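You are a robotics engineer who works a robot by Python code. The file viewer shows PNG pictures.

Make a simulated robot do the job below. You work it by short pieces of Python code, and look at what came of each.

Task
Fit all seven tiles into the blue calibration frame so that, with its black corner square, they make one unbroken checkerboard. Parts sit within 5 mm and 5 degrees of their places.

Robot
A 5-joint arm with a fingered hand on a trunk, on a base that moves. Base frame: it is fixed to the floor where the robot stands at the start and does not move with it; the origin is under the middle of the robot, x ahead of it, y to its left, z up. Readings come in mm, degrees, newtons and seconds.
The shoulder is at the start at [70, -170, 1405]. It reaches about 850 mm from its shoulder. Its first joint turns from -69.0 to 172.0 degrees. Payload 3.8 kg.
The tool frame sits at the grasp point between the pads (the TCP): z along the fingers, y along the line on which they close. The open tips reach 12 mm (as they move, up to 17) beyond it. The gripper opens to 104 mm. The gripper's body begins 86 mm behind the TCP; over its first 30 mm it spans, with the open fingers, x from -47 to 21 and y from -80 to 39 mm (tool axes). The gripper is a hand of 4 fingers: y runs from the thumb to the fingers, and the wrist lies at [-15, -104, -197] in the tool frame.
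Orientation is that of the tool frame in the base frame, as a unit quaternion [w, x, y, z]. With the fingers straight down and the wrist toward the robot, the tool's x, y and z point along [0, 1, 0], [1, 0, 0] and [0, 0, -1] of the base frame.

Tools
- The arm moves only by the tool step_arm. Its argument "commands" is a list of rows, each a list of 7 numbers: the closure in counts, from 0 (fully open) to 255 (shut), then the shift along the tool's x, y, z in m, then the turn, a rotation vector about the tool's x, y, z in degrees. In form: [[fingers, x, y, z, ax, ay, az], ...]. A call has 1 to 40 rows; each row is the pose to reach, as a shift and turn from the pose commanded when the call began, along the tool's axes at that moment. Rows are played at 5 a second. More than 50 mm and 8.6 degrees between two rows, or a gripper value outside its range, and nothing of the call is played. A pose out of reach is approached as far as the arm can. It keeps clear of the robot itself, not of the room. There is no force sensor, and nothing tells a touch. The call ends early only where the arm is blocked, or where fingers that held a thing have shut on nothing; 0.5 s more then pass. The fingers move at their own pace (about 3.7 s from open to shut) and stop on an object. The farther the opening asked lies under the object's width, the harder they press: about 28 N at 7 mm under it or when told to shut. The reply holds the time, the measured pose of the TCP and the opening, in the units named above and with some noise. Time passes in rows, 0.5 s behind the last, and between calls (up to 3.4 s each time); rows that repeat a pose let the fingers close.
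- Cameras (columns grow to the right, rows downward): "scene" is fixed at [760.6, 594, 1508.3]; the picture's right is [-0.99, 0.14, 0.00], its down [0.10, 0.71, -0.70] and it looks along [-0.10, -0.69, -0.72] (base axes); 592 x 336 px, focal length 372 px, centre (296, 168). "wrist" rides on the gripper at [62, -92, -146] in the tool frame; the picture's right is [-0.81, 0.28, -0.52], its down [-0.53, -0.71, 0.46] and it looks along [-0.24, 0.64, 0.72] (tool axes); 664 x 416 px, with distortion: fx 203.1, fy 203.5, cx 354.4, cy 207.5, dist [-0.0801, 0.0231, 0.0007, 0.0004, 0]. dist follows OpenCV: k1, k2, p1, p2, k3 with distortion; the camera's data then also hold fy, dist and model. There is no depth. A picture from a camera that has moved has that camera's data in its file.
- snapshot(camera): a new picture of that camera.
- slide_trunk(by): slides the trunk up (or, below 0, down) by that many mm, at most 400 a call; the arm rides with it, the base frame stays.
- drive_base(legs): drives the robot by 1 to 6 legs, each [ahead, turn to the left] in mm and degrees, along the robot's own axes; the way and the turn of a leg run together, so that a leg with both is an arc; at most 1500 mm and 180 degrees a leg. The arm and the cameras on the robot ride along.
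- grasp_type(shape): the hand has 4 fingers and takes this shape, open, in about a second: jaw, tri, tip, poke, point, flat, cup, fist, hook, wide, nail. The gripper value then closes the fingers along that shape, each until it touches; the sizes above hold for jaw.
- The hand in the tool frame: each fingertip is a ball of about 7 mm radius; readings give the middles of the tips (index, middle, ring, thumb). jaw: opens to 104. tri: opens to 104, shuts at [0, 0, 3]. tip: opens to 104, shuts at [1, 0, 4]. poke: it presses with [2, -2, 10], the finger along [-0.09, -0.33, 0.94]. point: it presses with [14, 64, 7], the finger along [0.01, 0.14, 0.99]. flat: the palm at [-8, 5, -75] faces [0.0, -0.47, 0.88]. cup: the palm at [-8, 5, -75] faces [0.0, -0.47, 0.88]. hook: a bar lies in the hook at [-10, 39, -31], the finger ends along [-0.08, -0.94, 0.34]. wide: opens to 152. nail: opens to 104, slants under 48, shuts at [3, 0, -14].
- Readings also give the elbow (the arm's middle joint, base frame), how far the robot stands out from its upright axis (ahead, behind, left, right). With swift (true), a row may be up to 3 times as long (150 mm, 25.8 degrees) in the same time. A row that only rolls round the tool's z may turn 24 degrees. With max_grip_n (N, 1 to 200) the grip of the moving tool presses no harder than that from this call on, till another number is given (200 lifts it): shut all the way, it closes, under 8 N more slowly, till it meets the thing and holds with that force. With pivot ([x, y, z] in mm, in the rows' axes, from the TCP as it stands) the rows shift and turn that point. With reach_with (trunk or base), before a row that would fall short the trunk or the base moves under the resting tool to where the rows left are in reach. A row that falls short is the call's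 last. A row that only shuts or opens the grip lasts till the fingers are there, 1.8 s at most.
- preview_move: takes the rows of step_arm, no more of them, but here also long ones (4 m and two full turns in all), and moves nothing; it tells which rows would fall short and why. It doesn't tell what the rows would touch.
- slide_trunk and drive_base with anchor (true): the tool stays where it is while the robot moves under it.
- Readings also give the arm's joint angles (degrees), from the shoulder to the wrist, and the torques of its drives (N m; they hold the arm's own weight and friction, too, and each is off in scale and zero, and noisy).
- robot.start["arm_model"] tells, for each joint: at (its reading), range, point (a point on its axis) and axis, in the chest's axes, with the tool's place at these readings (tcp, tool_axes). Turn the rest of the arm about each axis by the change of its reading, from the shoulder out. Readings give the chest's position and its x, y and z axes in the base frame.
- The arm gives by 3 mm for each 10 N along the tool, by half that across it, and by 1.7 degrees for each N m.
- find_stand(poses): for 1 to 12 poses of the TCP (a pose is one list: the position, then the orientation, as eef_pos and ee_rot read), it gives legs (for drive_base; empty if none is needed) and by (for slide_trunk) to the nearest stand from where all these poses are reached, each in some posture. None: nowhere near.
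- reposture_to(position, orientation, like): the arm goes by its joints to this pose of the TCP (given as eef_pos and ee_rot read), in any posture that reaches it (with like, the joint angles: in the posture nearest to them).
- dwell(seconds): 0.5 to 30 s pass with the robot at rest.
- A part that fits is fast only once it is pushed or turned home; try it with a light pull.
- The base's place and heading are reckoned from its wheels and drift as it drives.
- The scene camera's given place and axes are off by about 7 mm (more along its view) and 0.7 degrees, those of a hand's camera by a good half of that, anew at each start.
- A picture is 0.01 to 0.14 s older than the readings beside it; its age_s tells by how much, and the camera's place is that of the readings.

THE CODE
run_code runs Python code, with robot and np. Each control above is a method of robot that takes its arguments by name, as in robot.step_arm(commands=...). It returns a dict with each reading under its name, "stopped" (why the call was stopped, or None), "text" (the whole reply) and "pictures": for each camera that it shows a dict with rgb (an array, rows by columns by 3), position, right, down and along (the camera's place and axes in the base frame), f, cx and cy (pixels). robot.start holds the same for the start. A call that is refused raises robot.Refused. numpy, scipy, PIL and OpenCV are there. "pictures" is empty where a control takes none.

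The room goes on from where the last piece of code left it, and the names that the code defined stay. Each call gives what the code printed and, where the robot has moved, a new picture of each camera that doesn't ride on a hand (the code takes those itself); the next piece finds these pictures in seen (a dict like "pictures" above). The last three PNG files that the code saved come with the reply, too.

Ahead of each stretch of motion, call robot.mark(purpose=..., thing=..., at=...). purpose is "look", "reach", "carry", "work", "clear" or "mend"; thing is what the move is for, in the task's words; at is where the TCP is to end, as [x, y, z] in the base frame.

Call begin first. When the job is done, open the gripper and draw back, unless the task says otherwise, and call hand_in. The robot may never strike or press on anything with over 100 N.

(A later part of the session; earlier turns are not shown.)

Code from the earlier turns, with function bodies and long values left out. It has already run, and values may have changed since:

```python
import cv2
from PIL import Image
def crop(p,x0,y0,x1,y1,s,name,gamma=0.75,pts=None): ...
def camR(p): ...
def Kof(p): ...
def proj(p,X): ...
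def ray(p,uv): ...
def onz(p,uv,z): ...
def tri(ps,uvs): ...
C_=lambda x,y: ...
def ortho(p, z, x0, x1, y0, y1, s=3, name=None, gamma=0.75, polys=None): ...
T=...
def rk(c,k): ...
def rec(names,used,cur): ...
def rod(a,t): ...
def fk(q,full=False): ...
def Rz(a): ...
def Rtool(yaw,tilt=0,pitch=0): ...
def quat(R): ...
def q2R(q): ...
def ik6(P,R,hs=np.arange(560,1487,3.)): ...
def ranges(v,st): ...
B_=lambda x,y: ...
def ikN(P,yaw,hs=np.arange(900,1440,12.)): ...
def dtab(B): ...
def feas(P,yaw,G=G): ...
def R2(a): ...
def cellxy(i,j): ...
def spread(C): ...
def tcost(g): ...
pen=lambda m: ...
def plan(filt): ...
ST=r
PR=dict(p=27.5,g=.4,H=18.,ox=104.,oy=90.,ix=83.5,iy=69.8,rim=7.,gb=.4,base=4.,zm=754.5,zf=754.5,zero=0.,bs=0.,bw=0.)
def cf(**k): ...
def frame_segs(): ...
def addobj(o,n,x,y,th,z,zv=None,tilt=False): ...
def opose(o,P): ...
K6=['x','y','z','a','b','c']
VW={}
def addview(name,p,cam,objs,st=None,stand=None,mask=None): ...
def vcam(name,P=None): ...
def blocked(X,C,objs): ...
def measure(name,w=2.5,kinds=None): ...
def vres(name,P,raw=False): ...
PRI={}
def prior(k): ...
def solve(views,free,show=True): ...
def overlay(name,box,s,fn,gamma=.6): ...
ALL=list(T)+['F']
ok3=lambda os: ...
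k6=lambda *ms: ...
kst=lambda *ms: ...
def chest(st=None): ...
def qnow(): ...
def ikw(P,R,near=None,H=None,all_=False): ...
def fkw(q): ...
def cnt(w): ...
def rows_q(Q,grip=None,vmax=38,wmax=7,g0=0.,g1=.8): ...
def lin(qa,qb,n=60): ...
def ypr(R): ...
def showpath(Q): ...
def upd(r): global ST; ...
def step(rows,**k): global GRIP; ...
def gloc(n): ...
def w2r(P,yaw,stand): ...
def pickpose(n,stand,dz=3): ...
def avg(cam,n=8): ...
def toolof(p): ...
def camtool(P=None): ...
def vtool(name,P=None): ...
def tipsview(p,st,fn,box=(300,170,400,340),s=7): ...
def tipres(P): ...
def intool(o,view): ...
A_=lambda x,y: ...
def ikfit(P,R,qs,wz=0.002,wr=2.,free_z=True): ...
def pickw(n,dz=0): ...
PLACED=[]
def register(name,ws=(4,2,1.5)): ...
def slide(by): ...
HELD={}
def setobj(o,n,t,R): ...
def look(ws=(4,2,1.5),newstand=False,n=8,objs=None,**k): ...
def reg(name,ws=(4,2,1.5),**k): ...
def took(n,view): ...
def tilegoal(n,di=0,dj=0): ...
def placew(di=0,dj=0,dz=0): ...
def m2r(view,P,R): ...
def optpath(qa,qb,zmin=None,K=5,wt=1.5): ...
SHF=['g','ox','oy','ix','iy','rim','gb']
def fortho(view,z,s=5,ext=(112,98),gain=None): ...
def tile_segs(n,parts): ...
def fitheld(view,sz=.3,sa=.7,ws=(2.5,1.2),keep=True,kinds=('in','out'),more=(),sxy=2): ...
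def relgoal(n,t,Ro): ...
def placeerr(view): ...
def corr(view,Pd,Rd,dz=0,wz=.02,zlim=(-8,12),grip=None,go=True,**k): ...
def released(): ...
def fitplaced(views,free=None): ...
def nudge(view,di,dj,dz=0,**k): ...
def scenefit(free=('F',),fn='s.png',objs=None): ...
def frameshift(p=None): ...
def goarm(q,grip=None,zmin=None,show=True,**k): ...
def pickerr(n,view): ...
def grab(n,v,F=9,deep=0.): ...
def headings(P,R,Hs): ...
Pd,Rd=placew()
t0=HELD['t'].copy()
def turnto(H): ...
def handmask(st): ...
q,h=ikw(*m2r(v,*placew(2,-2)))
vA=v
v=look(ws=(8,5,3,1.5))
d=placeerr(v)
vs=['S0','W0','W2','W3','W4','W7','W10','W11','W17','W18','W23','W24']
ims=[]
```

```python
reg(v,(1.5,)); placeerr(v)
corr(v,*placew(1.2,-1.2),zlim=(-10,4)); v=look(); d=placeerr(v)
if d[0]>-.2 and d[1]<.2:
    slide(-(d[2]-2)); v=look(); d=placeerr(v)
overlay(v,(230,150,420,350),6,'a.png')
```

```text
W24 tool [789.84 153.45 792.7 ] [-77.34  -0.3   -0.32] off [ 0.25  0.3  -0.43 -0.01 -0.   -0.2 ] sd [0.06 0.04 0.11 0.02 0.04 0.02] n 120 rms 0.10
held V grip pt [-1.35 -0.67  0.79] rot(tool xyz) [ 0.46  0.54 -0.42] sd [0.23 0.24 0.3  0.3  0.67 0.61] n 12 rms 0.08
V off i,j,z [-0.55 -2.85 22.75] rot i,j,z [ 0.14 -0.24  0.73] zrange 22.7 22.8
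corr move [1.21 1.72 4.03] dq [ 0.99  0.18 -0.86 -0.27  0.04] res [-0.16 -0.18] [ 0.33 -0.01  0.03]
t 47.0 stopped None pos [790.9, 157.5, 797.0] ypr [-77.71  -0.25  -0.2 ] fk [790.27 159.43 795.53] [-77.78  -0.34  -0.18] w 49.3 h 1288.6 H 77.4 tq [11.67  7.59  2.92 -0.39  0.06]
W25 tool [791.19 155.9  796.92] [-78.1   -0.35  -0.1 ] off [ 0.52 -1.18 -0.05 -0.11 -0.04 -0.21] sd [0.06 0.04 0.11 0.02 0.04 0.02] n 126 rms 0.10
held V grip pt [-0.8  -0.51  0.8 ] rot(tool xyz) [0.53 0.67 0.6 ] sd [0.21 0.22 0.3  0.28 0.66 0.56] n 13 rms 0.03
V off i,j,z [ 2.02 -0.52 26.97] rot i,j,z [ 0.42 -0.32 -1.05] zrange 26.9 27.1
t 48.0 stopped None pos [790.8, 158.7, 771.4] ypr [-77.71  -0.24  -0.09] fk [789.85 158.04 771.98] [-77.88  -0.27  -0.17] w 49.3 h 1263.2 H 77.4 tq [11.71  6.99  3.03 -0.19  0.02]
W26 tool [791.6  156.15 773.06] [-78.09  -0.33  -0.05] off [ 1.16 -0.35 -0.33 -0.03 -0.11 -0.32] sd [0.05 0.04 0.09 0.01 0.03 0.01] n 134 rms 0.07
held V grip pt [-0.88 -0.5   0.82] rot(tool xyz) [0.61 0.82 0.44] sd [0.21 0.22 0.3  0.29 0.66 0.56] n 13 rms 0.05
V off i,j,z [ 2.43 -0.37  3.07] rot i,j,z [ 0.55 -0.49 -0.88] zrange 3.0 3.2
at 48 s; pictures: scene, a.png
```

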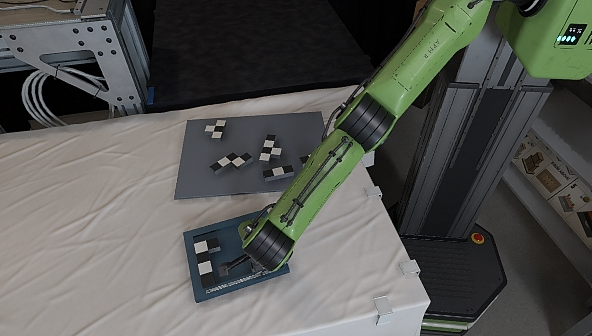

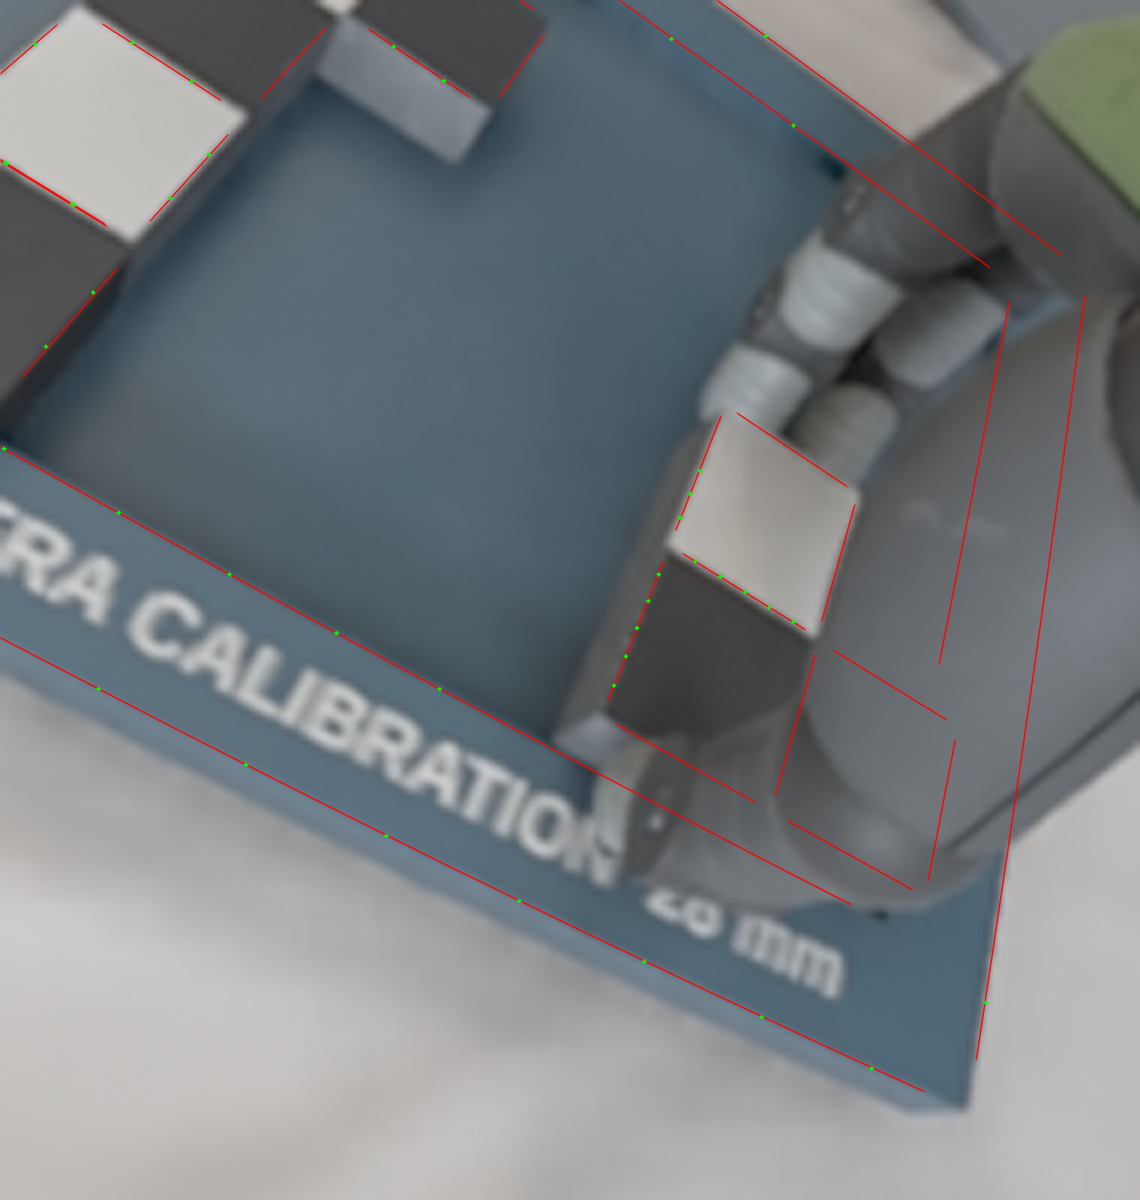

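```python
nudge(v,-3.3,1.2,-2.6); v=look(); d=placeerr(v)
if d[0]<.3 and d[1]>-.3 and d[2]<1.8:
    robot.mark(purpose='clear',thing='V-shaped tile',at=[788,158,880])
    step([[cnt(64),0,0,0,0,0,0]]); print(ST['fingertips']); released(); v=look(); fitplaced([v])
    Pd,Rd=pickw('I'); headings(*m2r(v,Pd,Rd),range(52,62,2))
    t,R=opose('F',PR); headings(*m2r(v,t+R@[-70,-.3*28,16],Rtool(PR['F.t'])),range(52,62,2))
overlay(v,(230,150,420,350),6,'a.png')
```

```text
corr move [-3.41  0.53 -2.62] dq [-0.44 -0.35  0.49 -0.25  0.42] res [0.07 0.08] [-0.14  0.   -0.01]
t 48.6 stopped None pos [788.4, 158.9, 769.5] ypr [-77.71  -0.13  -0.1 ] fk [787.51 158.76 769.51] [-77.81  -0.25  -0.16] w 49.3 h 1263.2 H 77.4 tq [10.44  5.05  2.82 -0.34 -0.01]
W27 tool [789.37 156.53 770.63] [-78.1   -0.29  -0.06] off [ 1.08  0.14  0.02 -0.05  0.01 -0.18] sd [0.05 0.04 0.09 0.01 0.03 0.01] n 132 rms 0.10
held V grip pt [-0.88 -0.14  0.84] rot(tool xyz) [ 0.71  0.97 -0.21] sd [0.22 0.22 0.3  0.3  0.66 0.57] n 13 rms 0.11
V off i,j,z [0.33 0.04 0.6 ] rot i,j,z [ 0.65 -0.69 -0.24] zrange 0.5 0.8
at 49 s; pictures: scene, a.png
```

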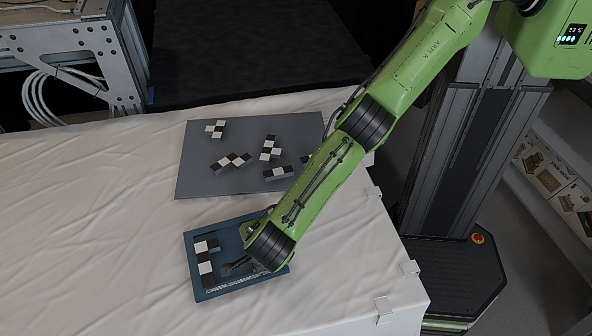

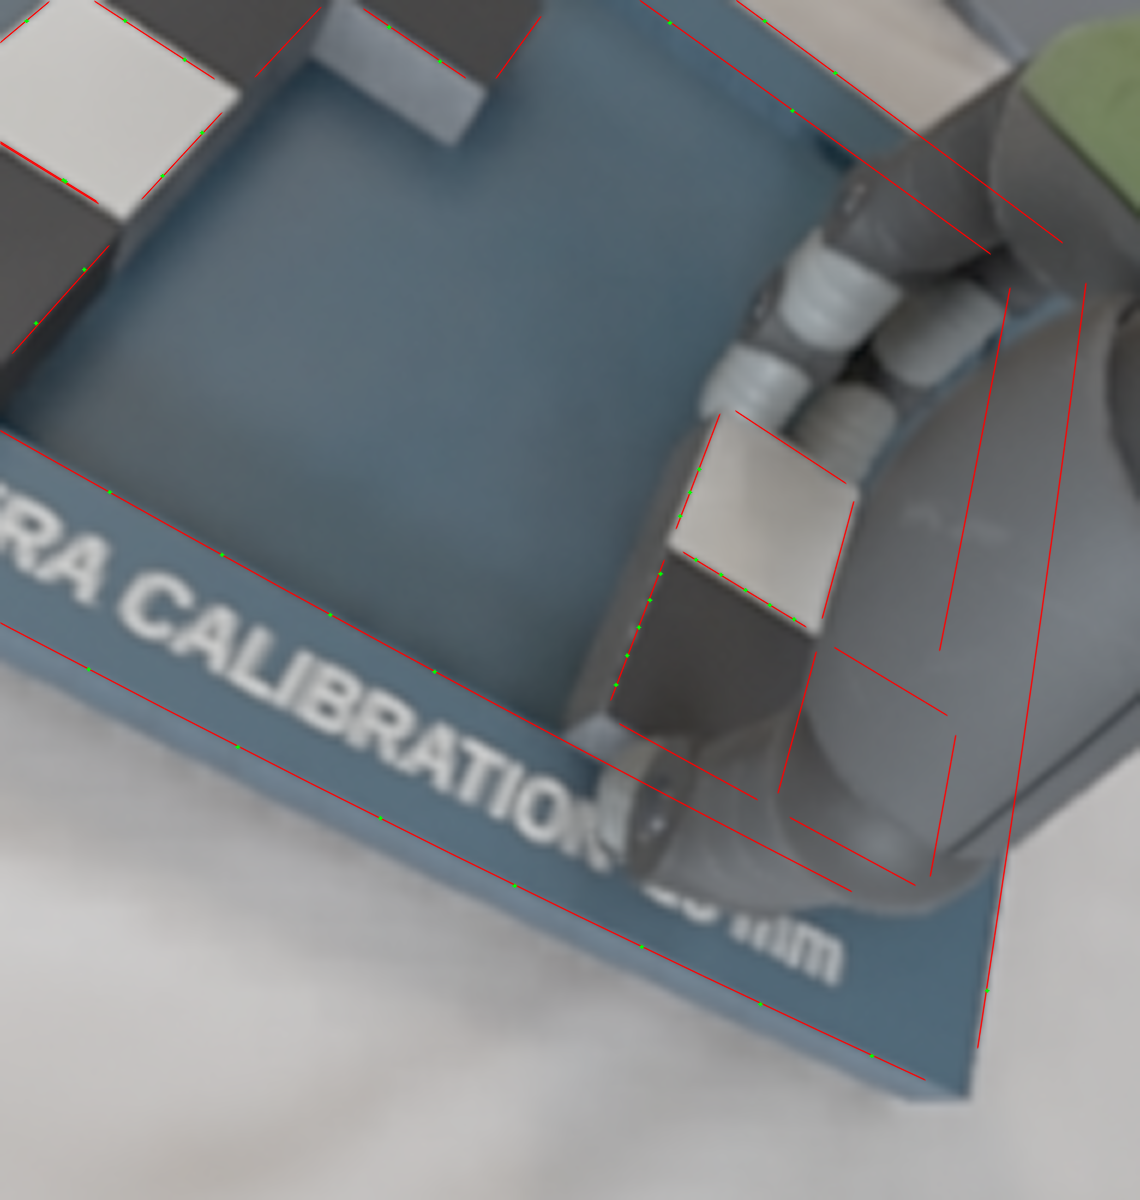

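```python
rows=nudge(v,-1.3,.4,0,go=False)
step(rows+[[cnt(64)]+rows[-1][1:]]); print(ST['fingertips']); released(); v=look(); fitplaced([v])
Pd,Rd=pickw('I'); headings(*m2r(v,Pd,Rd),range(52,62,2))
t,R=opose('F',PR); headings(*m2r(v,t+R@[-70,-.3*28,16],Rtool(PR['F.t'])),range(52,62,2))
overlay(v,(230,150,420,350),6,'a.png')
```

```text
corr move [-1.3   0.18 -0.01] dq [-0.23 -0.09  0.46 -0.37  0.13] res [0.06 0.07] [-0.13  0.   -0.01]
t 50.2 stopped None pos [788.0, 160.4, 769.0] ypr [-77.83  -0.24  -0.09] fk [786.47 159.57 768.89] [-77.87  -0.28  -0.09] w 65.7 h 1263.2 H 77.4 tq [11.62  5.82  2.59 -0.05 -0.04]
[[9.7, 39.6, 3.9], [-8.6, 39.1, 4.5], [-25.4, -7.5, -55.9], [0.2, -42.2, 2.9]]
W28 tool [788.35 157.31 770.15] [-78.14  -0.34  -0.03] off [ 1.49 -0.11  0.19 -0.07  0.05 -0.17] sd [0.04 0.04 0.08 0.01 0.03 0.01] n 142 rms 0.11
L off i,j,z [0.23 0.32 0.  ] rot i,j,z [ 0.    0.   -0.17] zrange 0.0 0.0
    sd [0.06 0.06 0.08]
V off i,j,z [ 0.04 -1.11  0.  ] rot i,j,z [ 0.    0.   -1.01] zrange 0.0 0.0
    sd [0.14 0.11 0.28]
  H 52 [(array([   3.,   30.,   83., -110.,  124.]), 1294)]
  H 54 [(array([   3.,   29.,   75., -102.,  126.]), 1335)]
  H 56 [(array([  3.,  28.,  66., -95., 128.]), 1370)]
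  H 58 [(array([  4.,  28.,  57., -88., 129.]), 1400)]
  H 60 [(array([  6.,  27.,  48., -81., 130.]), 1426)]
  H 52 [(array([ 13.,  23.,  84., -68.,  40.]), 1255)]
  H 54 [(array([ 11.,  25.,  80., -63.,  43.]), 1282)]
  H 56 [(array([  9.,  26.,  76., -58.,  45.]), 1306)]
  H 58 [(array([  8.,  27.,  72., -54.,  48.]), 1326)]
  H 60 [(array([  7.,  28.,  69., -51.,  50.]), 1344)]
at 50 s; pictures: scene, a.png
```

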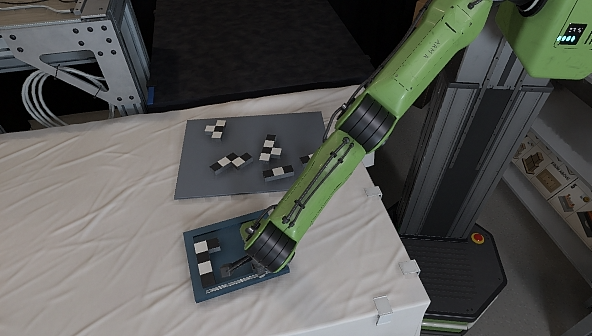

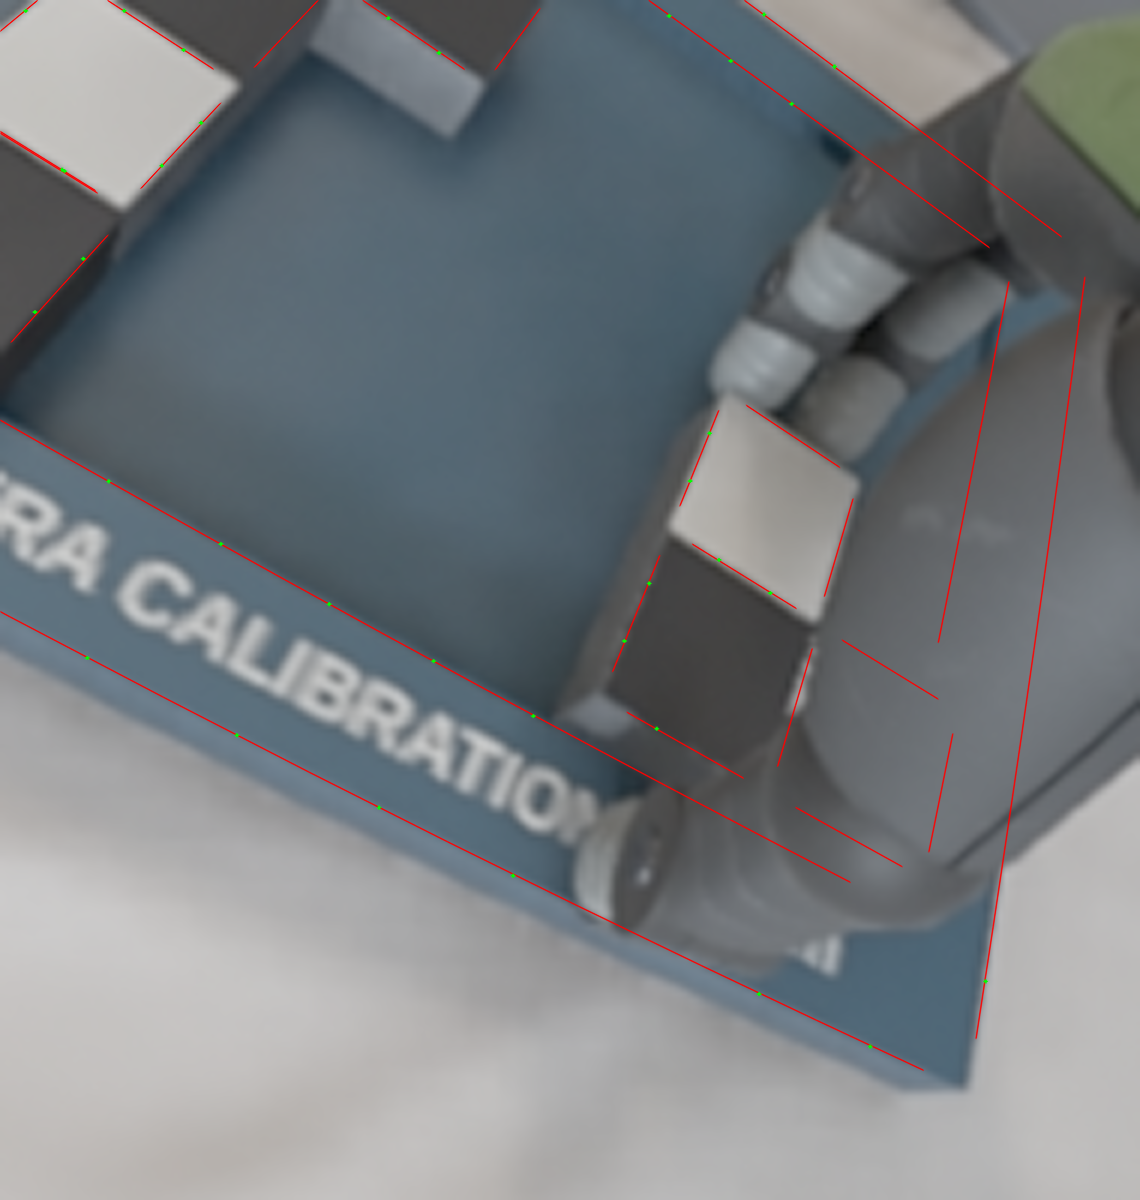

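```python
def absorb(view):
    """move the view's planar offset into the stand"""
    s=VW[view]['stand']; p,R=vtool(view); PR[s+'.c']+=PR[view+'.c']; PR[view+'.c']=PR[view+'.x']=PR[view+'.y']=0.
    p2,_=vtool(view); PR[s+'.x']+=p[0]-p2[0]; PR[s+'.y']+=p[1]-p2[1]
robot.mark(purpose='clear',thing='V-shaped tile',at=[788,160,900])
slide(132); v=look(); fitplaced([v]); absorb(v)
Pd,Rd=pickw('I')
robot.mark(purpose='reach',thing='straight tile',at=[float(x) for x in Pd])
turnto(55.5); v=look(ws=(6,4,2,1.5),newstand=True); absorb(v)
q,h=ikw(*m2r(v,Pd,Rd)); print(q,h)
goarm(q,cnt(44)); v=look(); pickerr('I',v); print(ST['fingertips'])
overlay(v,(200,100,500,380),4,'a.png')
```

```text
t 52.3 stopped None pos [786.8, 158.3, 901.2] ypr [-77.83  -0.28  -0.43] fk [785.96 158.64 900.09] [-77.75  -0.35  -0.36] w 65.1 h 1395.7 H 77.4 tq [11.41  7.73  3.21 -0.36 -0.01]
W29 tool [787.2  156.83 901.05] [-78.04  -0.42  -0.28] off [ 0.43  0.76  0.44 -0.03  0.07 -0.19] sd [0.2  0.06 0.14 0.02 0.07 0.02] n 120 rms 0.09
L off i,j,z [0.25 0.35 0.  ] rot i,j,z [ 0.    0.   -0.11] zrange 0.0 0.0
    sd [0.11 0.09 0.13]
V off i,j,z [ 0.39 -0.89  0.  ] rot i,j,z [ 0.    0.   -1.85] zrange 0.0 0.0
    sd [0.13 0.09 0.19]
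t 54.1 stopped None pos [831.5, -100.9, 901.0] ypr [-99.64  -0.31  -0.37] fk [ 830.97 -100.52  900.78] [-99.51  -0.26  -0.29] w 65.1 h 1395.8 H 55.6 tq [10.93  6.95  3.37 -0.4   0.01]
W30 tool [ 830.73 -100.63  901.25] [-99.64  -0.33  -0.32] off [-0.09  1.53  1.51 -0.1  -0.    0.3 ] sd [0.11 0.15 0.12 0.05 0.03 0.02] n 77 rms 0.10
[  3.16  28.51  67.36 -95.69 127.68] 1366.067704947613
rows 7 zmin 796 tilt 1 every row is in reach
Traceback (most recent call last):
  File "code44", line 12, in <module>
    goarm(q,cnt(44)); v=look(); pickerr('I',v); print(ST['fingertips'])
    ~~~~~^^^^^^^^^^^
  File "code36", line 6, in goarm
    assert pv.startswith('every') and min(zs)>798
           ^^^^^^^^^^^^^^^^^^^^^^^^^^^^^^^^^^^^^^
AssertionError
at 54 s; pictures: scene
```

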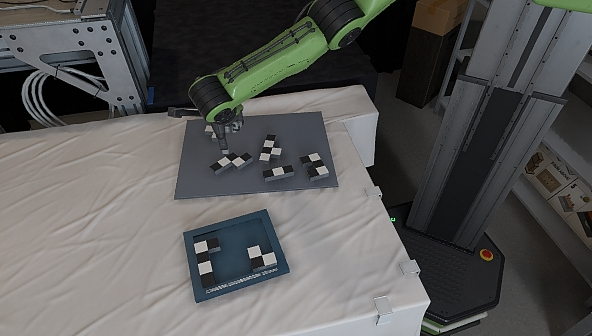

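```python
def goarm(q,grip=None,zmin=None,zok=790,**k):
    Q=optpath(qnow(),q,zmin,**k); rows=rows_q(Q,grip); pv=robot.preview_move(commands=rows)['text']
    zs=[fkw(a)[0][2] for a in Q]; tl=max(np.degrees(np.arccos(-fkw(a)[1][2,2])) for a in Q)
    print('rows',len(rows),'zmin %.0f'%min(zs),'tilt %.0f'%tl,pv.split('\n')[0])
    assert pv.startswith('every') and min(zs)>zok
    return step(rows)
goarm(q,cnt(44)); v=look(); e=pickerr('I',v); print(ST['fingertips'])
if abs(e[0])<3 and abs(e[1]+.7)<1.5:
    v=grab('I',v,F=10,deep=.6); print(ikw(*m2r(v,*placew(2,-3)),all_=True))
overlay(v,(200,100,500,380),4,'a.png')
```

```text
rows 7 zmin 796 tilt 1 every row is in reach
t 55.8 stopped None pos [706.3, -108.1, 794.5] ypr [-80.24   0.12   0.1 ] fk [ 705.79 -106.44  794.76] [-80.21   0.19   0.11] w 44.7 h 1395.6 H 55.6 tq [ 6.83  6.46  2.9  -0.3   0.04]
W31 tool [ 706.01 -106.81  795.58] [-80.3    0.19   0.2 ] off [ 1.19 -0.17  1.38 -0.03 -0.09 -0.04] sd [0.06 0.05 0.06 0.03 0.03 0.02] n 101 rms 0.17
grip point (top) from tcp [-0.87 -1.79 28.62] yaw err -0.06 tilt [0.19 0.2 ]
[[9.6, 29.4, 3.1], [-8.6, 29.9, 3.8], [-24.6, -6.8, -55.5], [-0.5, -30.5, 4.0]]
grip point (top) from tcp [-0.87 -1.79 28.62] yaw err -0.06 tilt [0.19 0.2 ]
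t 56.8 stopped None pos [705.6, -104.5, 767.2] ypr [-80.24   0.     0.  ] fk [ 706.31 -103.41  766.21] [-80.3    0.13   0.18] w 44.7 h 1366.9 H 55.6 tq [ 5.96  6.57  2.75 -0.21  0.04]
W32 tool [ 706.2  -105.31  767.14] [-80.35   0.08   0.22] off [ 0.69 -1.75  0.95  0.01 -0.01 -0.11] sd [0.05 0.04 0.05 0.03 0.03 0.02] n 102 rms 0.12
grip point (top) from tcp [-1.3  -0.34  0.19] yaw err -0.02 tilt [0.08 0.22]
t 58.5 stopped None pos [705.8, -104.8, 766.7] ypr [-80.24   0.     0.  ] fk [ 706.59 -103.69  765.7 ] [-80.22   0.05   0.19] w 23.5 h 1367.0 H 55.6 tq [ 5.81  6.68  2.78 -0.29  0.02]
[[8.8, 17.5, 4.1], [-8.0, 18.1, 3.9], [-25.1, -6.6, -59.0], [-0.4, -19.6, 3.2]]
W33 tool [ 706.3  -105.73  766.61] [-80.31   0.12   0.26] off [ 0.6  -1.86  0.91  0.06 -0.06 -0.09] sd [0.06 0.04 0.05 0.03 0.03 0.02] n 89 rms 0.13
held I grip pt [-1.53 -0.85 -0.01] rot(tool xyz) [0.03 0.14 0.52] sd [0.2  0.36 0.25 0.29 0.41 0.44] n 19 rms 0.08
[(array([ 10.1 ,  25.36,  74.56, -57.37,  44.16]), np.float64(1308.457194918267), array([ 152.9 , -314.62, 1011.62]))]
at 58 s; pictures: scene, a.png
```

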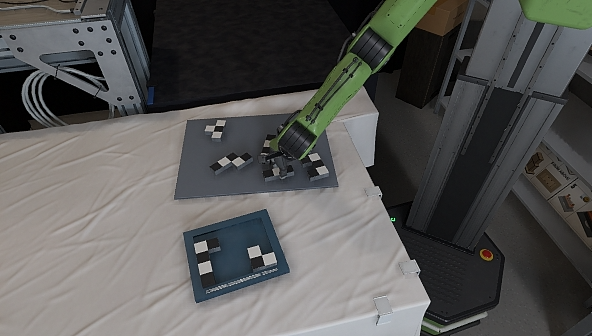

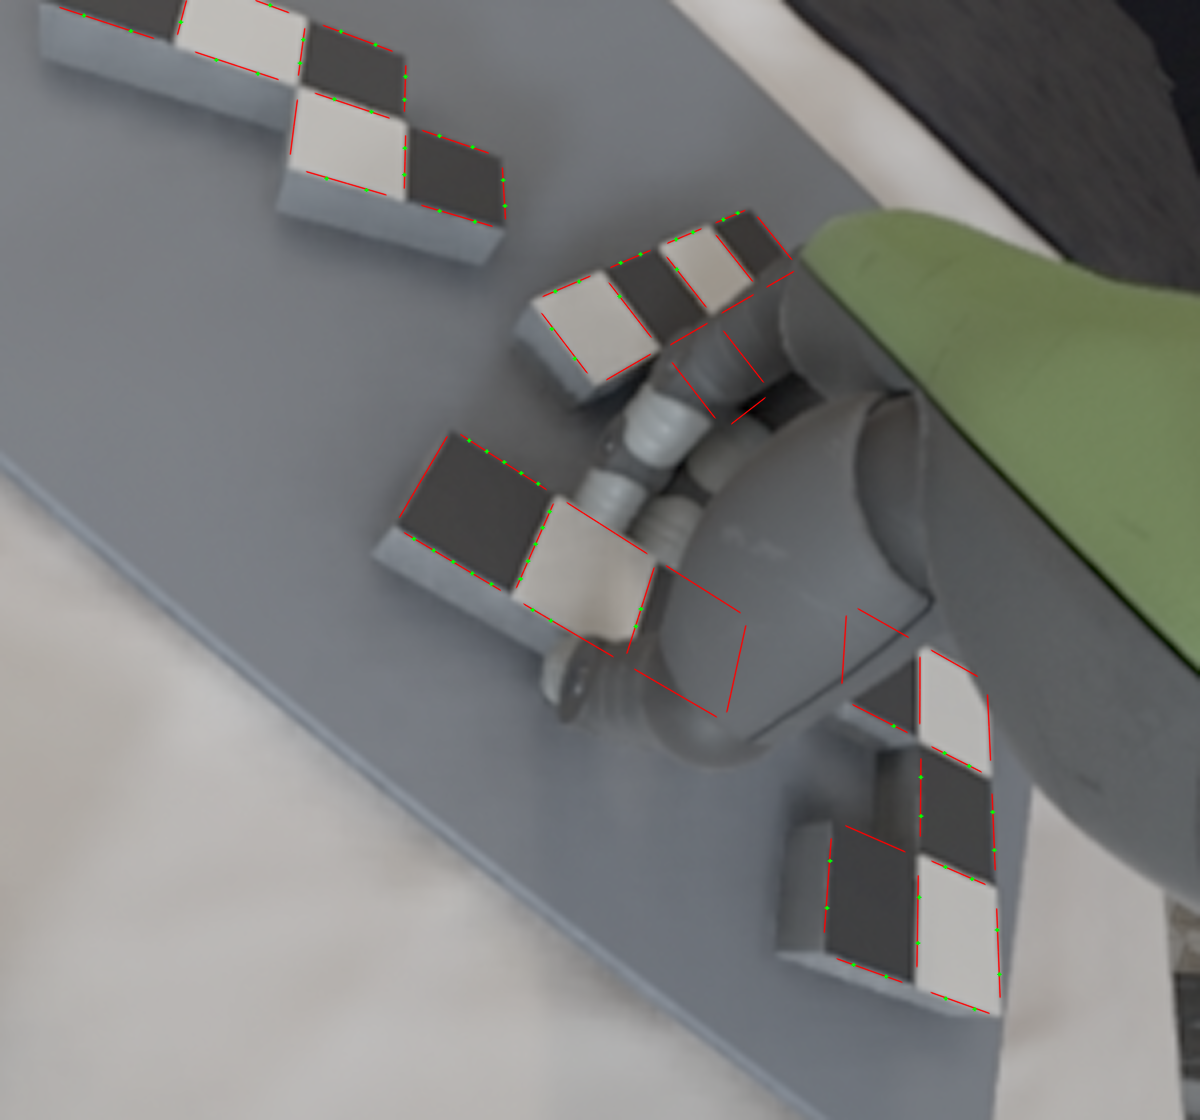

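```python
Pd,Rd=placew()
robot.mark(purpose='carry',thing='straight tile',at=[float(x) for x in Pd])
t0=HELD['t'].copy(); slide(40); v=look(sz=.5,sa=1.5); print(ST['fingertips'])
assert ST['grip_width']>19 and np.linalg.norm(HELD['t']-t0)<2.5
q,h=ikw(*m2r(v,*placew(0,-3))); goarm(q); v=look(); d=placeerr(v)
slide(-(d[2]-21)); v=look(); d=placeerr(v); fitplaced([v,'W29'],['pV'])
overlay(v,(200,100,450,350),5,'a.png')
```

```text
t 59.6 stopped None pos [705.8, -105.1, 805.6] ypr [-80.24   0.     0.  ] fk [ 705.8  -105.38  806.  ] [-80.28   0.12   0.13] w 23.6 h 1407.2 H 55.6 tq [ 6.42  6.62  3.27 -0.36  0.02]
W34 tool [ 706.89 -105.72  806.47] [-80.36   0.05   0.25] off [ 0.65 -0.12 -1.    0.07 -0.03 -0.09] sd [0.08 0.08 0.06 0.03 0.03 0.03] n 87 rms 0.14
held I grip pt [-1.53 -1.66 -0.51] rot(tool xyz) [-0.35  0.48  0.99] sd [0.24 0.49 0.34 0.29 0.49 0.52] n 20 rms 0.28
[[8.1, 18.0, 4.5], [-9.0, 18.2, 4.1], [-24.8, -5.2, -64.6], [-0.4, -19.6, 3.2]]
rows 16 zmin 806 tilt 3 every row is in reach
t 63.2 stopped None pos [774.2, 101.6, 860.0] ypr [13.56 -0.61  0.4 ] fk [772.47 101.62 860.27] [13.47 -0.46  0.32] w 23.6 h 1407.1 H 55.6 tq [9.18 5.73 4.44 0.39 0.02]
W35 tool [774.6  101.22 860.49] [13.33 -0.67  0.55] off [ 2.09  1.53  0.87 -0.14  0.08 -0.07] sd [0.08 0.08 0.14 0.02 0.05 0.02] n 101 rms 0.11
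held I grip pt [-1.64 -1.18 -0.27] rot(tool xyz) [ 0.11 -0.06  0.8 ] sd [0.34 0.17 0.24 0.26 0.38 0.4 ] n 20 rms 0.04
I off i,j,z [ 1.38 -2.65 91.55] rot i,j,z [-0.74  0.65  0.18] zrange 91.2 91.9
t 64.6 stopped None pos [772.7, 101.5, 790.3] ypr [13.33 -0.61  0.4 ] fk [773.36 101.14 790.98] [13.45 -0.6   0.31] w 23.6 h 1336.6 H 55.6 tq [9.93 5.3  4.19 0.51 0.01]
W36 tool [774.26 100.92 790.9 ] [13.33 -0.74  0.48] off [ 1.97  0.48  0.37 -0.11 -0.03 -0.17] sd [0.06 0.08 0.15 0.03 0.06 0.02] n 60 rms 0.08
held I grip pt [-1.67 -1.11 -0.2 ] rot(tool xyz) [ 0.19 -0.21  0.92] sd [0.34 0.17 0.24 0.26 0.37 0.39] n 20 rms 0.05
I off i,j,z [ 1.08 -2.97 21.85] rot i,j,z [-0.96  0.65  0.05] zrange 21.4 22.3
V off i,j,z [ 0.35 -0.97  0.  ] rot i,j,z [ 0.    0.   -1.85] zrange 0.0 0.0
    sd [0.06 0.05 0.12]
at 65 s; pictures: scene, a.png
```

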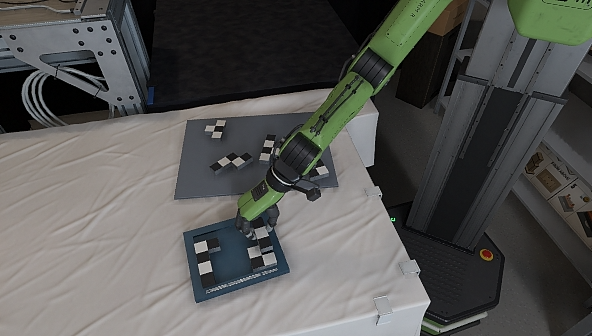

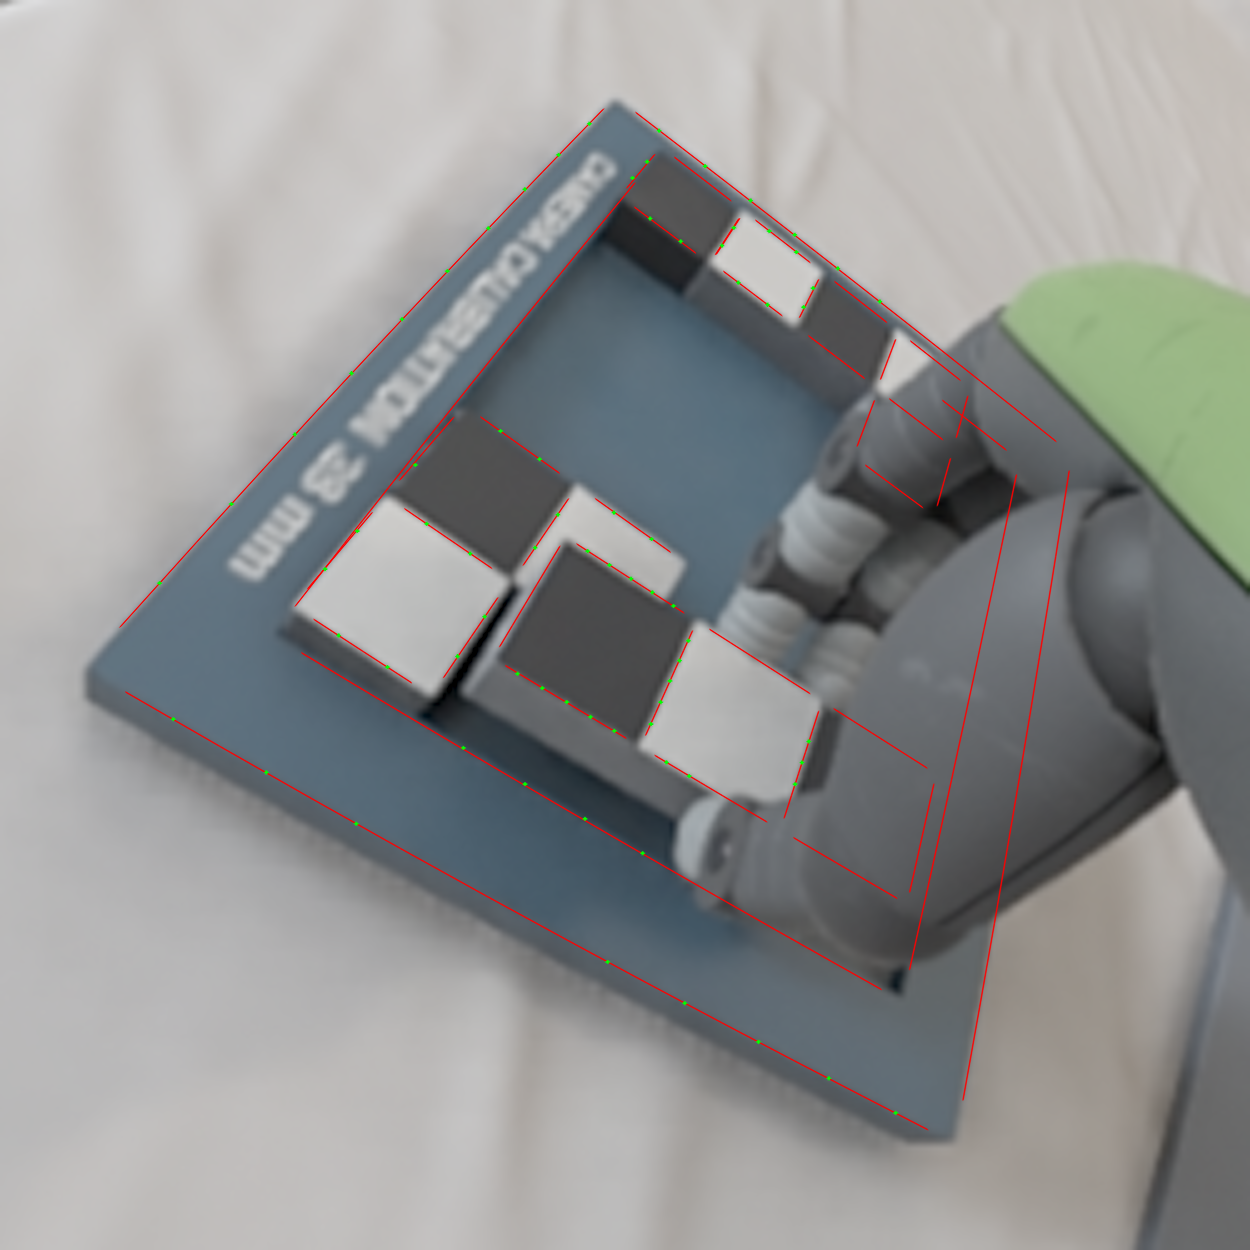

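```python
def rects(n):
    cs=set(T[n]['c']);h=14-PR['g'];o=[]
    for c in cs:
        for d in((1,0),(0,1)):
            if (c[0]+d[0],c[1]+d[1]) in cs: o.append((np.array(c)*28.-h,(np.array(c)+d)*28.+h))
    return o
def sdf(X,rs):
    out=[]
    for lo,hi in rs:
        q=np.maximum(lo-X,X-hi); out.append(np.linalg.norm(np.clip(q,0,None),axis=1)+np.minimum(q.max(1),0))
    return np.min(out,0)
def outline(n):
    P=[]
    for lo,hi in rects(n):
        c=np.array([lo,[hi[0],lo[1]],hi,[lo[0],hi[1]],lo])
        for a,b in zip(c[:-1],c[1:]): P.append(a+(b-a)*np.linspace(0,1,25)[:,None])
    return np.vstack(P)
def gaps(view,sh=(0,0,0),pr=True):
    n=HELD['n'];p,R=vtool(view);t=p+R@HELD['t'];Ro=R@HELD['R'];O=outline(n);tf,RF=opose('F',PR)
    X=np.c_[O,np.zeros(len(O))]@Ro.T+t; X=(X-X.mean(0))@Rz(sh[2]).T+X.mean(0)+RF@[sh[0],sh[1],0]
    f=((X-tf)@RF)[:,:2]; g={'wall_i':(PR['ix']-np.abs(f[:,0])).min(),'wall_j':(PR['iy']-np.abs(f[:,1])).min(),'#':sdf(f,[(np.array([56,42]),np.array([90,80]))]).min()}
    for o in PLACED:
        a,A=opose(o,PR); g[o]=sdf(((X-a)@A)[:,:2],rects(o[1])).min()
    if pr: print('gaps',{k:round(float(x),2) for k,x in g.items() if x<8})
    return g
gaps(v)
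corr(v,*placew(-.35,-2.5),zlim=(-2,6)); v=look(); d=placeerr(v); g=gaps(v)
if min(g.values())>.15:
    slide(-(d[2]-2)); v=look(); d=placeerr(v); gaps(v)
overlay(v,(230,150,420,350),6,'a.png')
```

```text
gaps {'wall_i': 1.89, 'pV': -0.65}
corr move [-1.62 -0.14 -1.89] dq [-0.88  0.06  0.44  1.34  0.99] res [-0.  0.] [-0. -0. -0.]
t 65.1 stopped None pos [771.7, 101.6, 788.2] ypr [13.4   0.21 -0.27] fk [771.61 102.3  788.83] [13.41  0.33 -0.18] w 23.6 h 1336.6 H 55.6 tq [9.17 5.07 4.27 0.53 0.02]
W37 tool [772.57 101.31 788.79] [13.26  0.1   0.03] off [ 1.78  0.09  0.44 -0.13  0.05 -0.06] sd [0.08 0.1  0.18 0.04 0.06 0.03] n 52 rms 0.09
held I grip pt [-1.68 -1.12 -0.17] rot(tool xyz) [ 0.27 -0.24  0.98] sd [0.34 0.17 0.24 0.26 0.37 0.39] n 20 rms 0.05
I off i,j,z [-0.4  -2.01 19.8 ] rot i,j,z [-0.14  0.3  -0.07] zrange 19.7 19.9
gaps {'wall_i': 0.41, 'pV': 0.73}
t 66.0 stopped None pos [771.8, 101.4, 770.8] ypr [13.4   0.12 -0.34] fk [772.42 101.   770.69] [13.31  0.24 -0.17] w 22.4 h 1318.4 H 55.6 tq [9.35 5.35 3.83 0.49 0.  ]
W38 tool [772.61 100.89 771.36] [13.22  0.13  0.01] off [ 0.87  1.25  0.31 -0.11  0.04 -0.14] sd [0.08 0.06 0.12 0.07 0.05 0.03] n 55 rms 0.08
held I grip pt [-1.7  -1.44 -0.17] rot(tool xyz) [ 0.01 -0.08  1.21] sd [0.36 0.18 0.25 0.31 0.41 0.43] n 19 rms 0.08
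I off i,j,z [-0.64 -2.41  2.4 ] rot i,j,z [ 0.04  0.02 -0.34] zrange 2.4 2.4
gaps {'wall_i': -0.02, 'pV': 0.88}
at 66 s; pictures: scene, a.png
```

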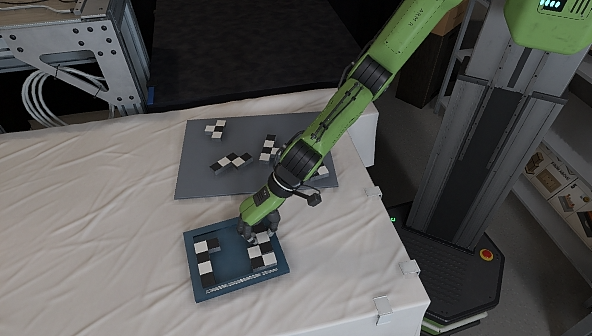

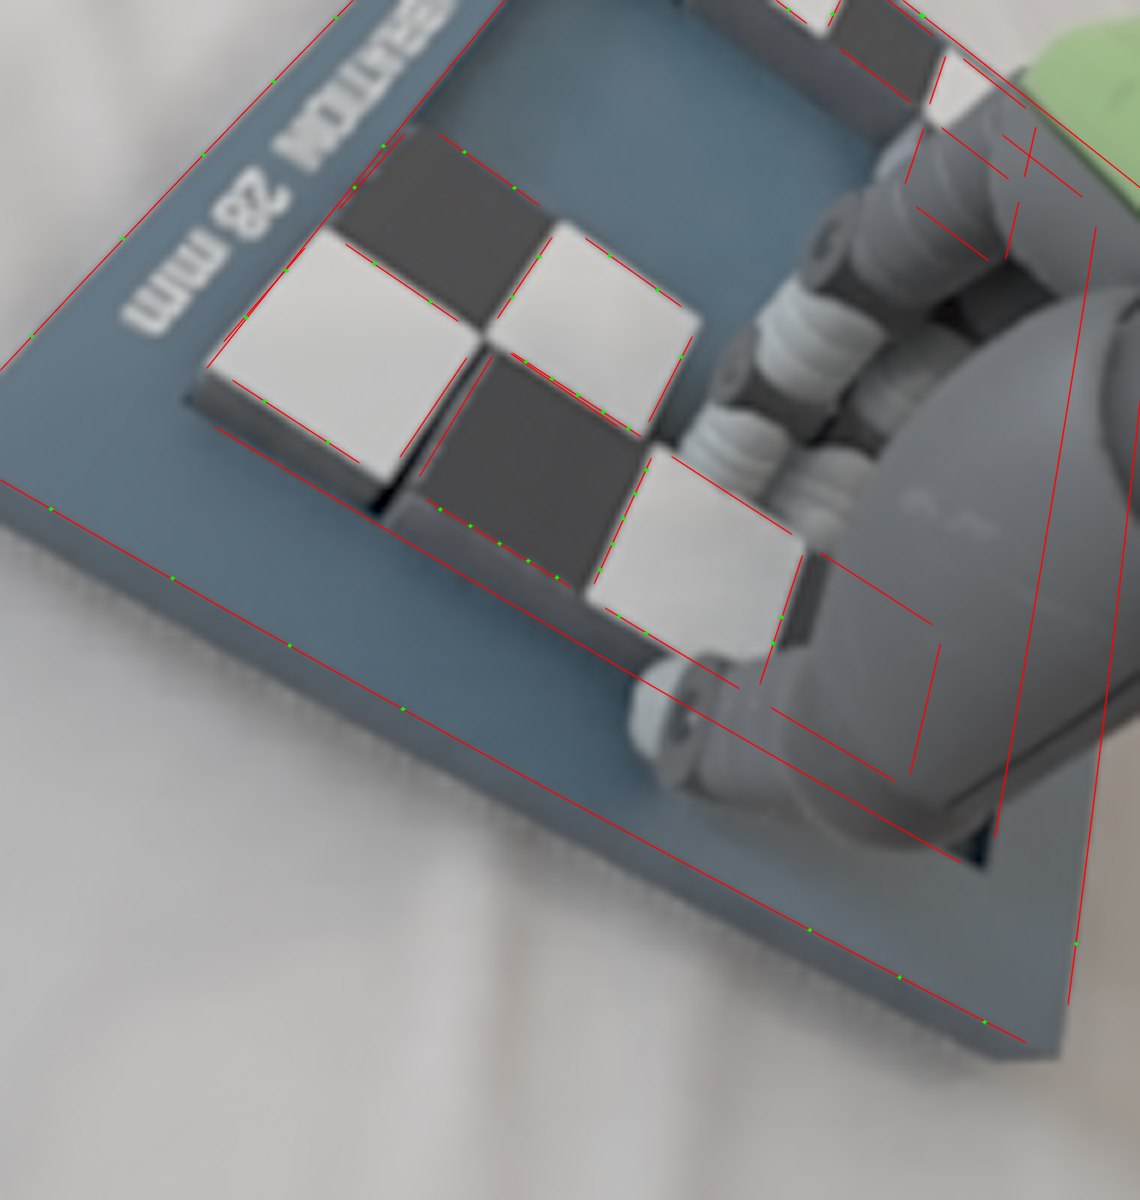

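```python
nudge(v,.2,4.4,-1.6); v=look(); d=placeerr(v); fitplaced([v],['pV'])
if d[1]>.3 and d[2]<1.8:
    robot.mark(purpose='clear',thing='straight tile',at=[771,105,820])
    step([[cnt(38),0,0,0,0,0,0]]); print(ST['fingertips']); released(); v=look(); fitplaced([v],['pV','pI'])
    Pd,Rd=pickw('T'); headings(*m2r(v,Pd,Rd),range(41,49,1))
    t,R=opose('F',PR); headings(*m2r(v,t+R@[-42,-56,16],Rtool(PR['F.t'])),range(42,48,2))
overlay(v,(230,150,420,350),6,'a.png')
```

```text
corr move [-0.68  4.26 -1.58] dq [ 0.61 -0.45 -0.81  0.28 -0.37] res [ 0.06 -0.09] [0.16 0.27 0.15]
t 66.6 stopped None pos [771.6, 104.0, 770.1] ypr [13.49  0.41  0.03] fk [772.08 104.85 769.99] [13.42  0.29  0.12] w 22.2 h 1318.4 H 55.6 tq [8.49 2.29 3.86 0.47 0.05]
W39 tool [772.34 103.93 771.16] [13.39  0.46  0.36] off [ 2.05  0.01  0.42  0.11  0.19 -0.04] sd [0.08 0.05 0.13 0.07 0.05 0.03] n 57 rms 0.15
held I grip pt [-2.65 -1.31 -0.16] rot(tool xyz) [-0.2   0.1   0.36] sd [0.37 0.17 0.24 0.3  0.42 0.39] n 20 rms 0.09
I off i,j,z [-0.3  -0.18  2.26] rot i,j,z [0.56 0.17 0.68] zrange 2.0 2.5
V off i,j,z [ 0.42 -0.86  0.  ] rot i,j,z [ 0.    0.   -1.83] zrange 0.0 0.0
    sd [0.07 0.06 0.14]
at 67 s; pictures: scene, a.png
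```

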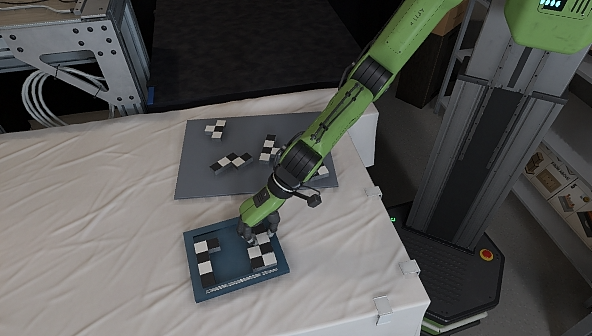

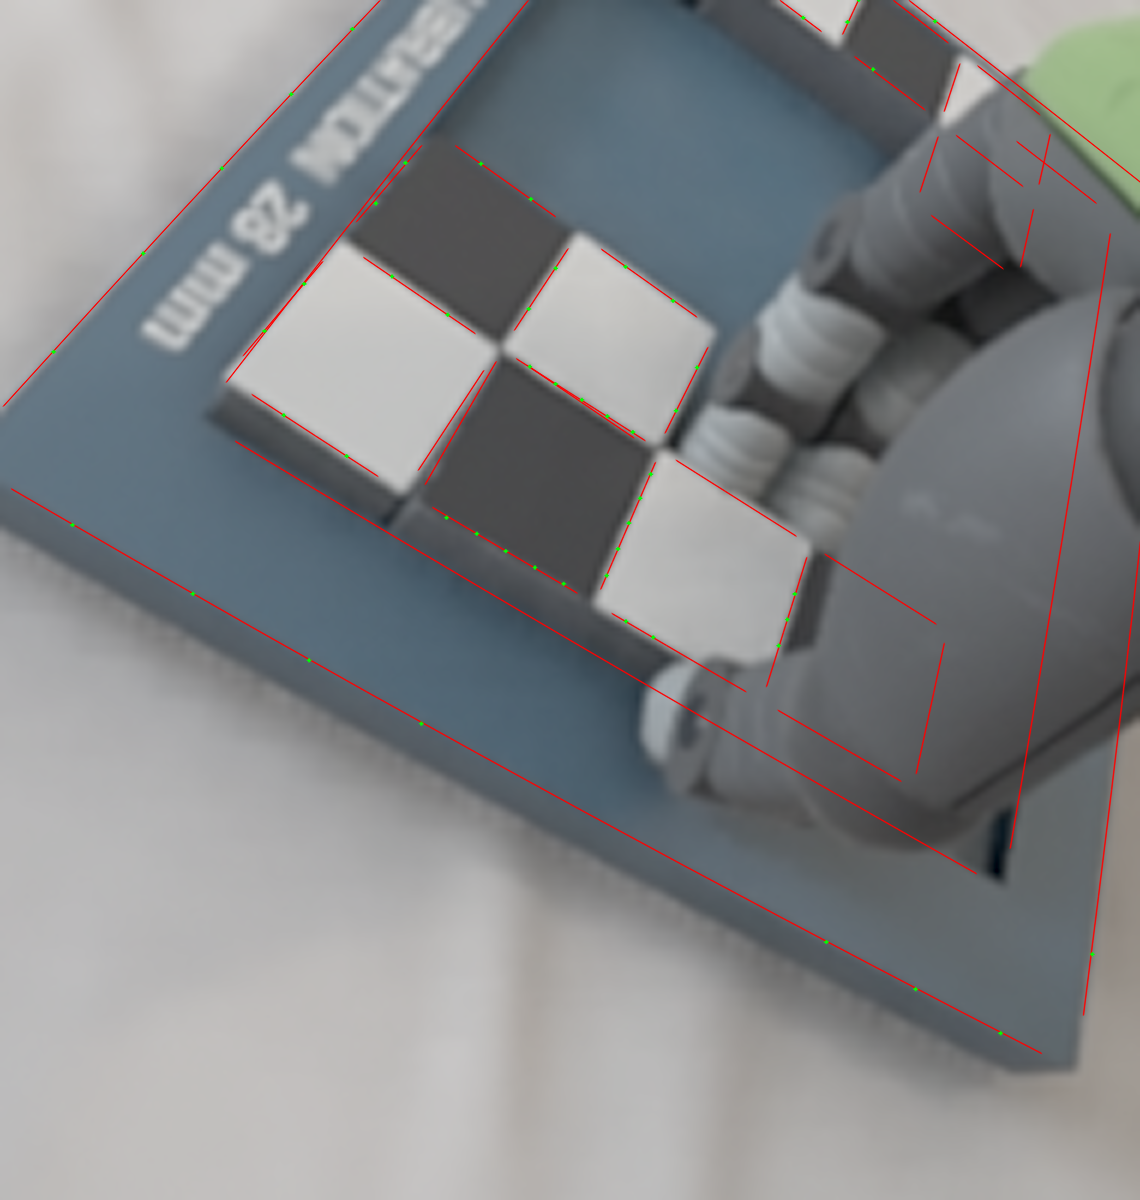

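```python
nudge(v,-.2,1.6,1.5); print(ST['fingertips']); v=look(); d=placeerr(v); fitplaced([v],['pV'])
overlay(v,(230,150,420,350),6,'a.png')
```

```text
corr move [-0.54  1.51  1.5 ] dq [ 0.09 -0.08  0.28 -0.35 -0.06] res [ 0.01 -0.02] [0.03 0.05 0.03]
t 67.1 stopped None pos [772.1, 106.2, 770.6] ypr [13.4   0.29  0.37] fk [771.54 105.22 769.78] [13.38  0.32  0.3 ] w 22.4 h 1318.1 H 55.6 tq [9.14 3.16 4.91 0.81 0.08]
[[8.1, 18.0, 4.5], [-8.7, 18.1, 4.1], [-25.0, -4.1, -66.1], [-0.8, -20.4, 3.3]]
W40 tool [772.04 105.39 770.96] [13.3   0.22  0.43] off [ 0.78  0.08 -0.59 -0.05  0.05 -0.03] sd [0.09 0.1  0.14 0.09 0.06 0.04] n 54 rms 0.18
held I grip pt [-2.44 -1.5  -0.71] rot(tool xyz) [-1.61  1.11  0.28] sd [0.37 0.18 0.24 0.3  0.44 0.38] n 20 rms 0.12
I off i,j,z [-0.1   1.74  2.73] rot i,j,z [ 1.34 -1.18  0.67] zrange 2.1 3.4
V off i,j,z [0.87 0.65 0.  ] rot i,j,z [ 0.    0.   -0.02] zrange 0.0 0.0
    sd [0.07 0.06 0.15]
at 67 s; pictures: scene, a.png
```

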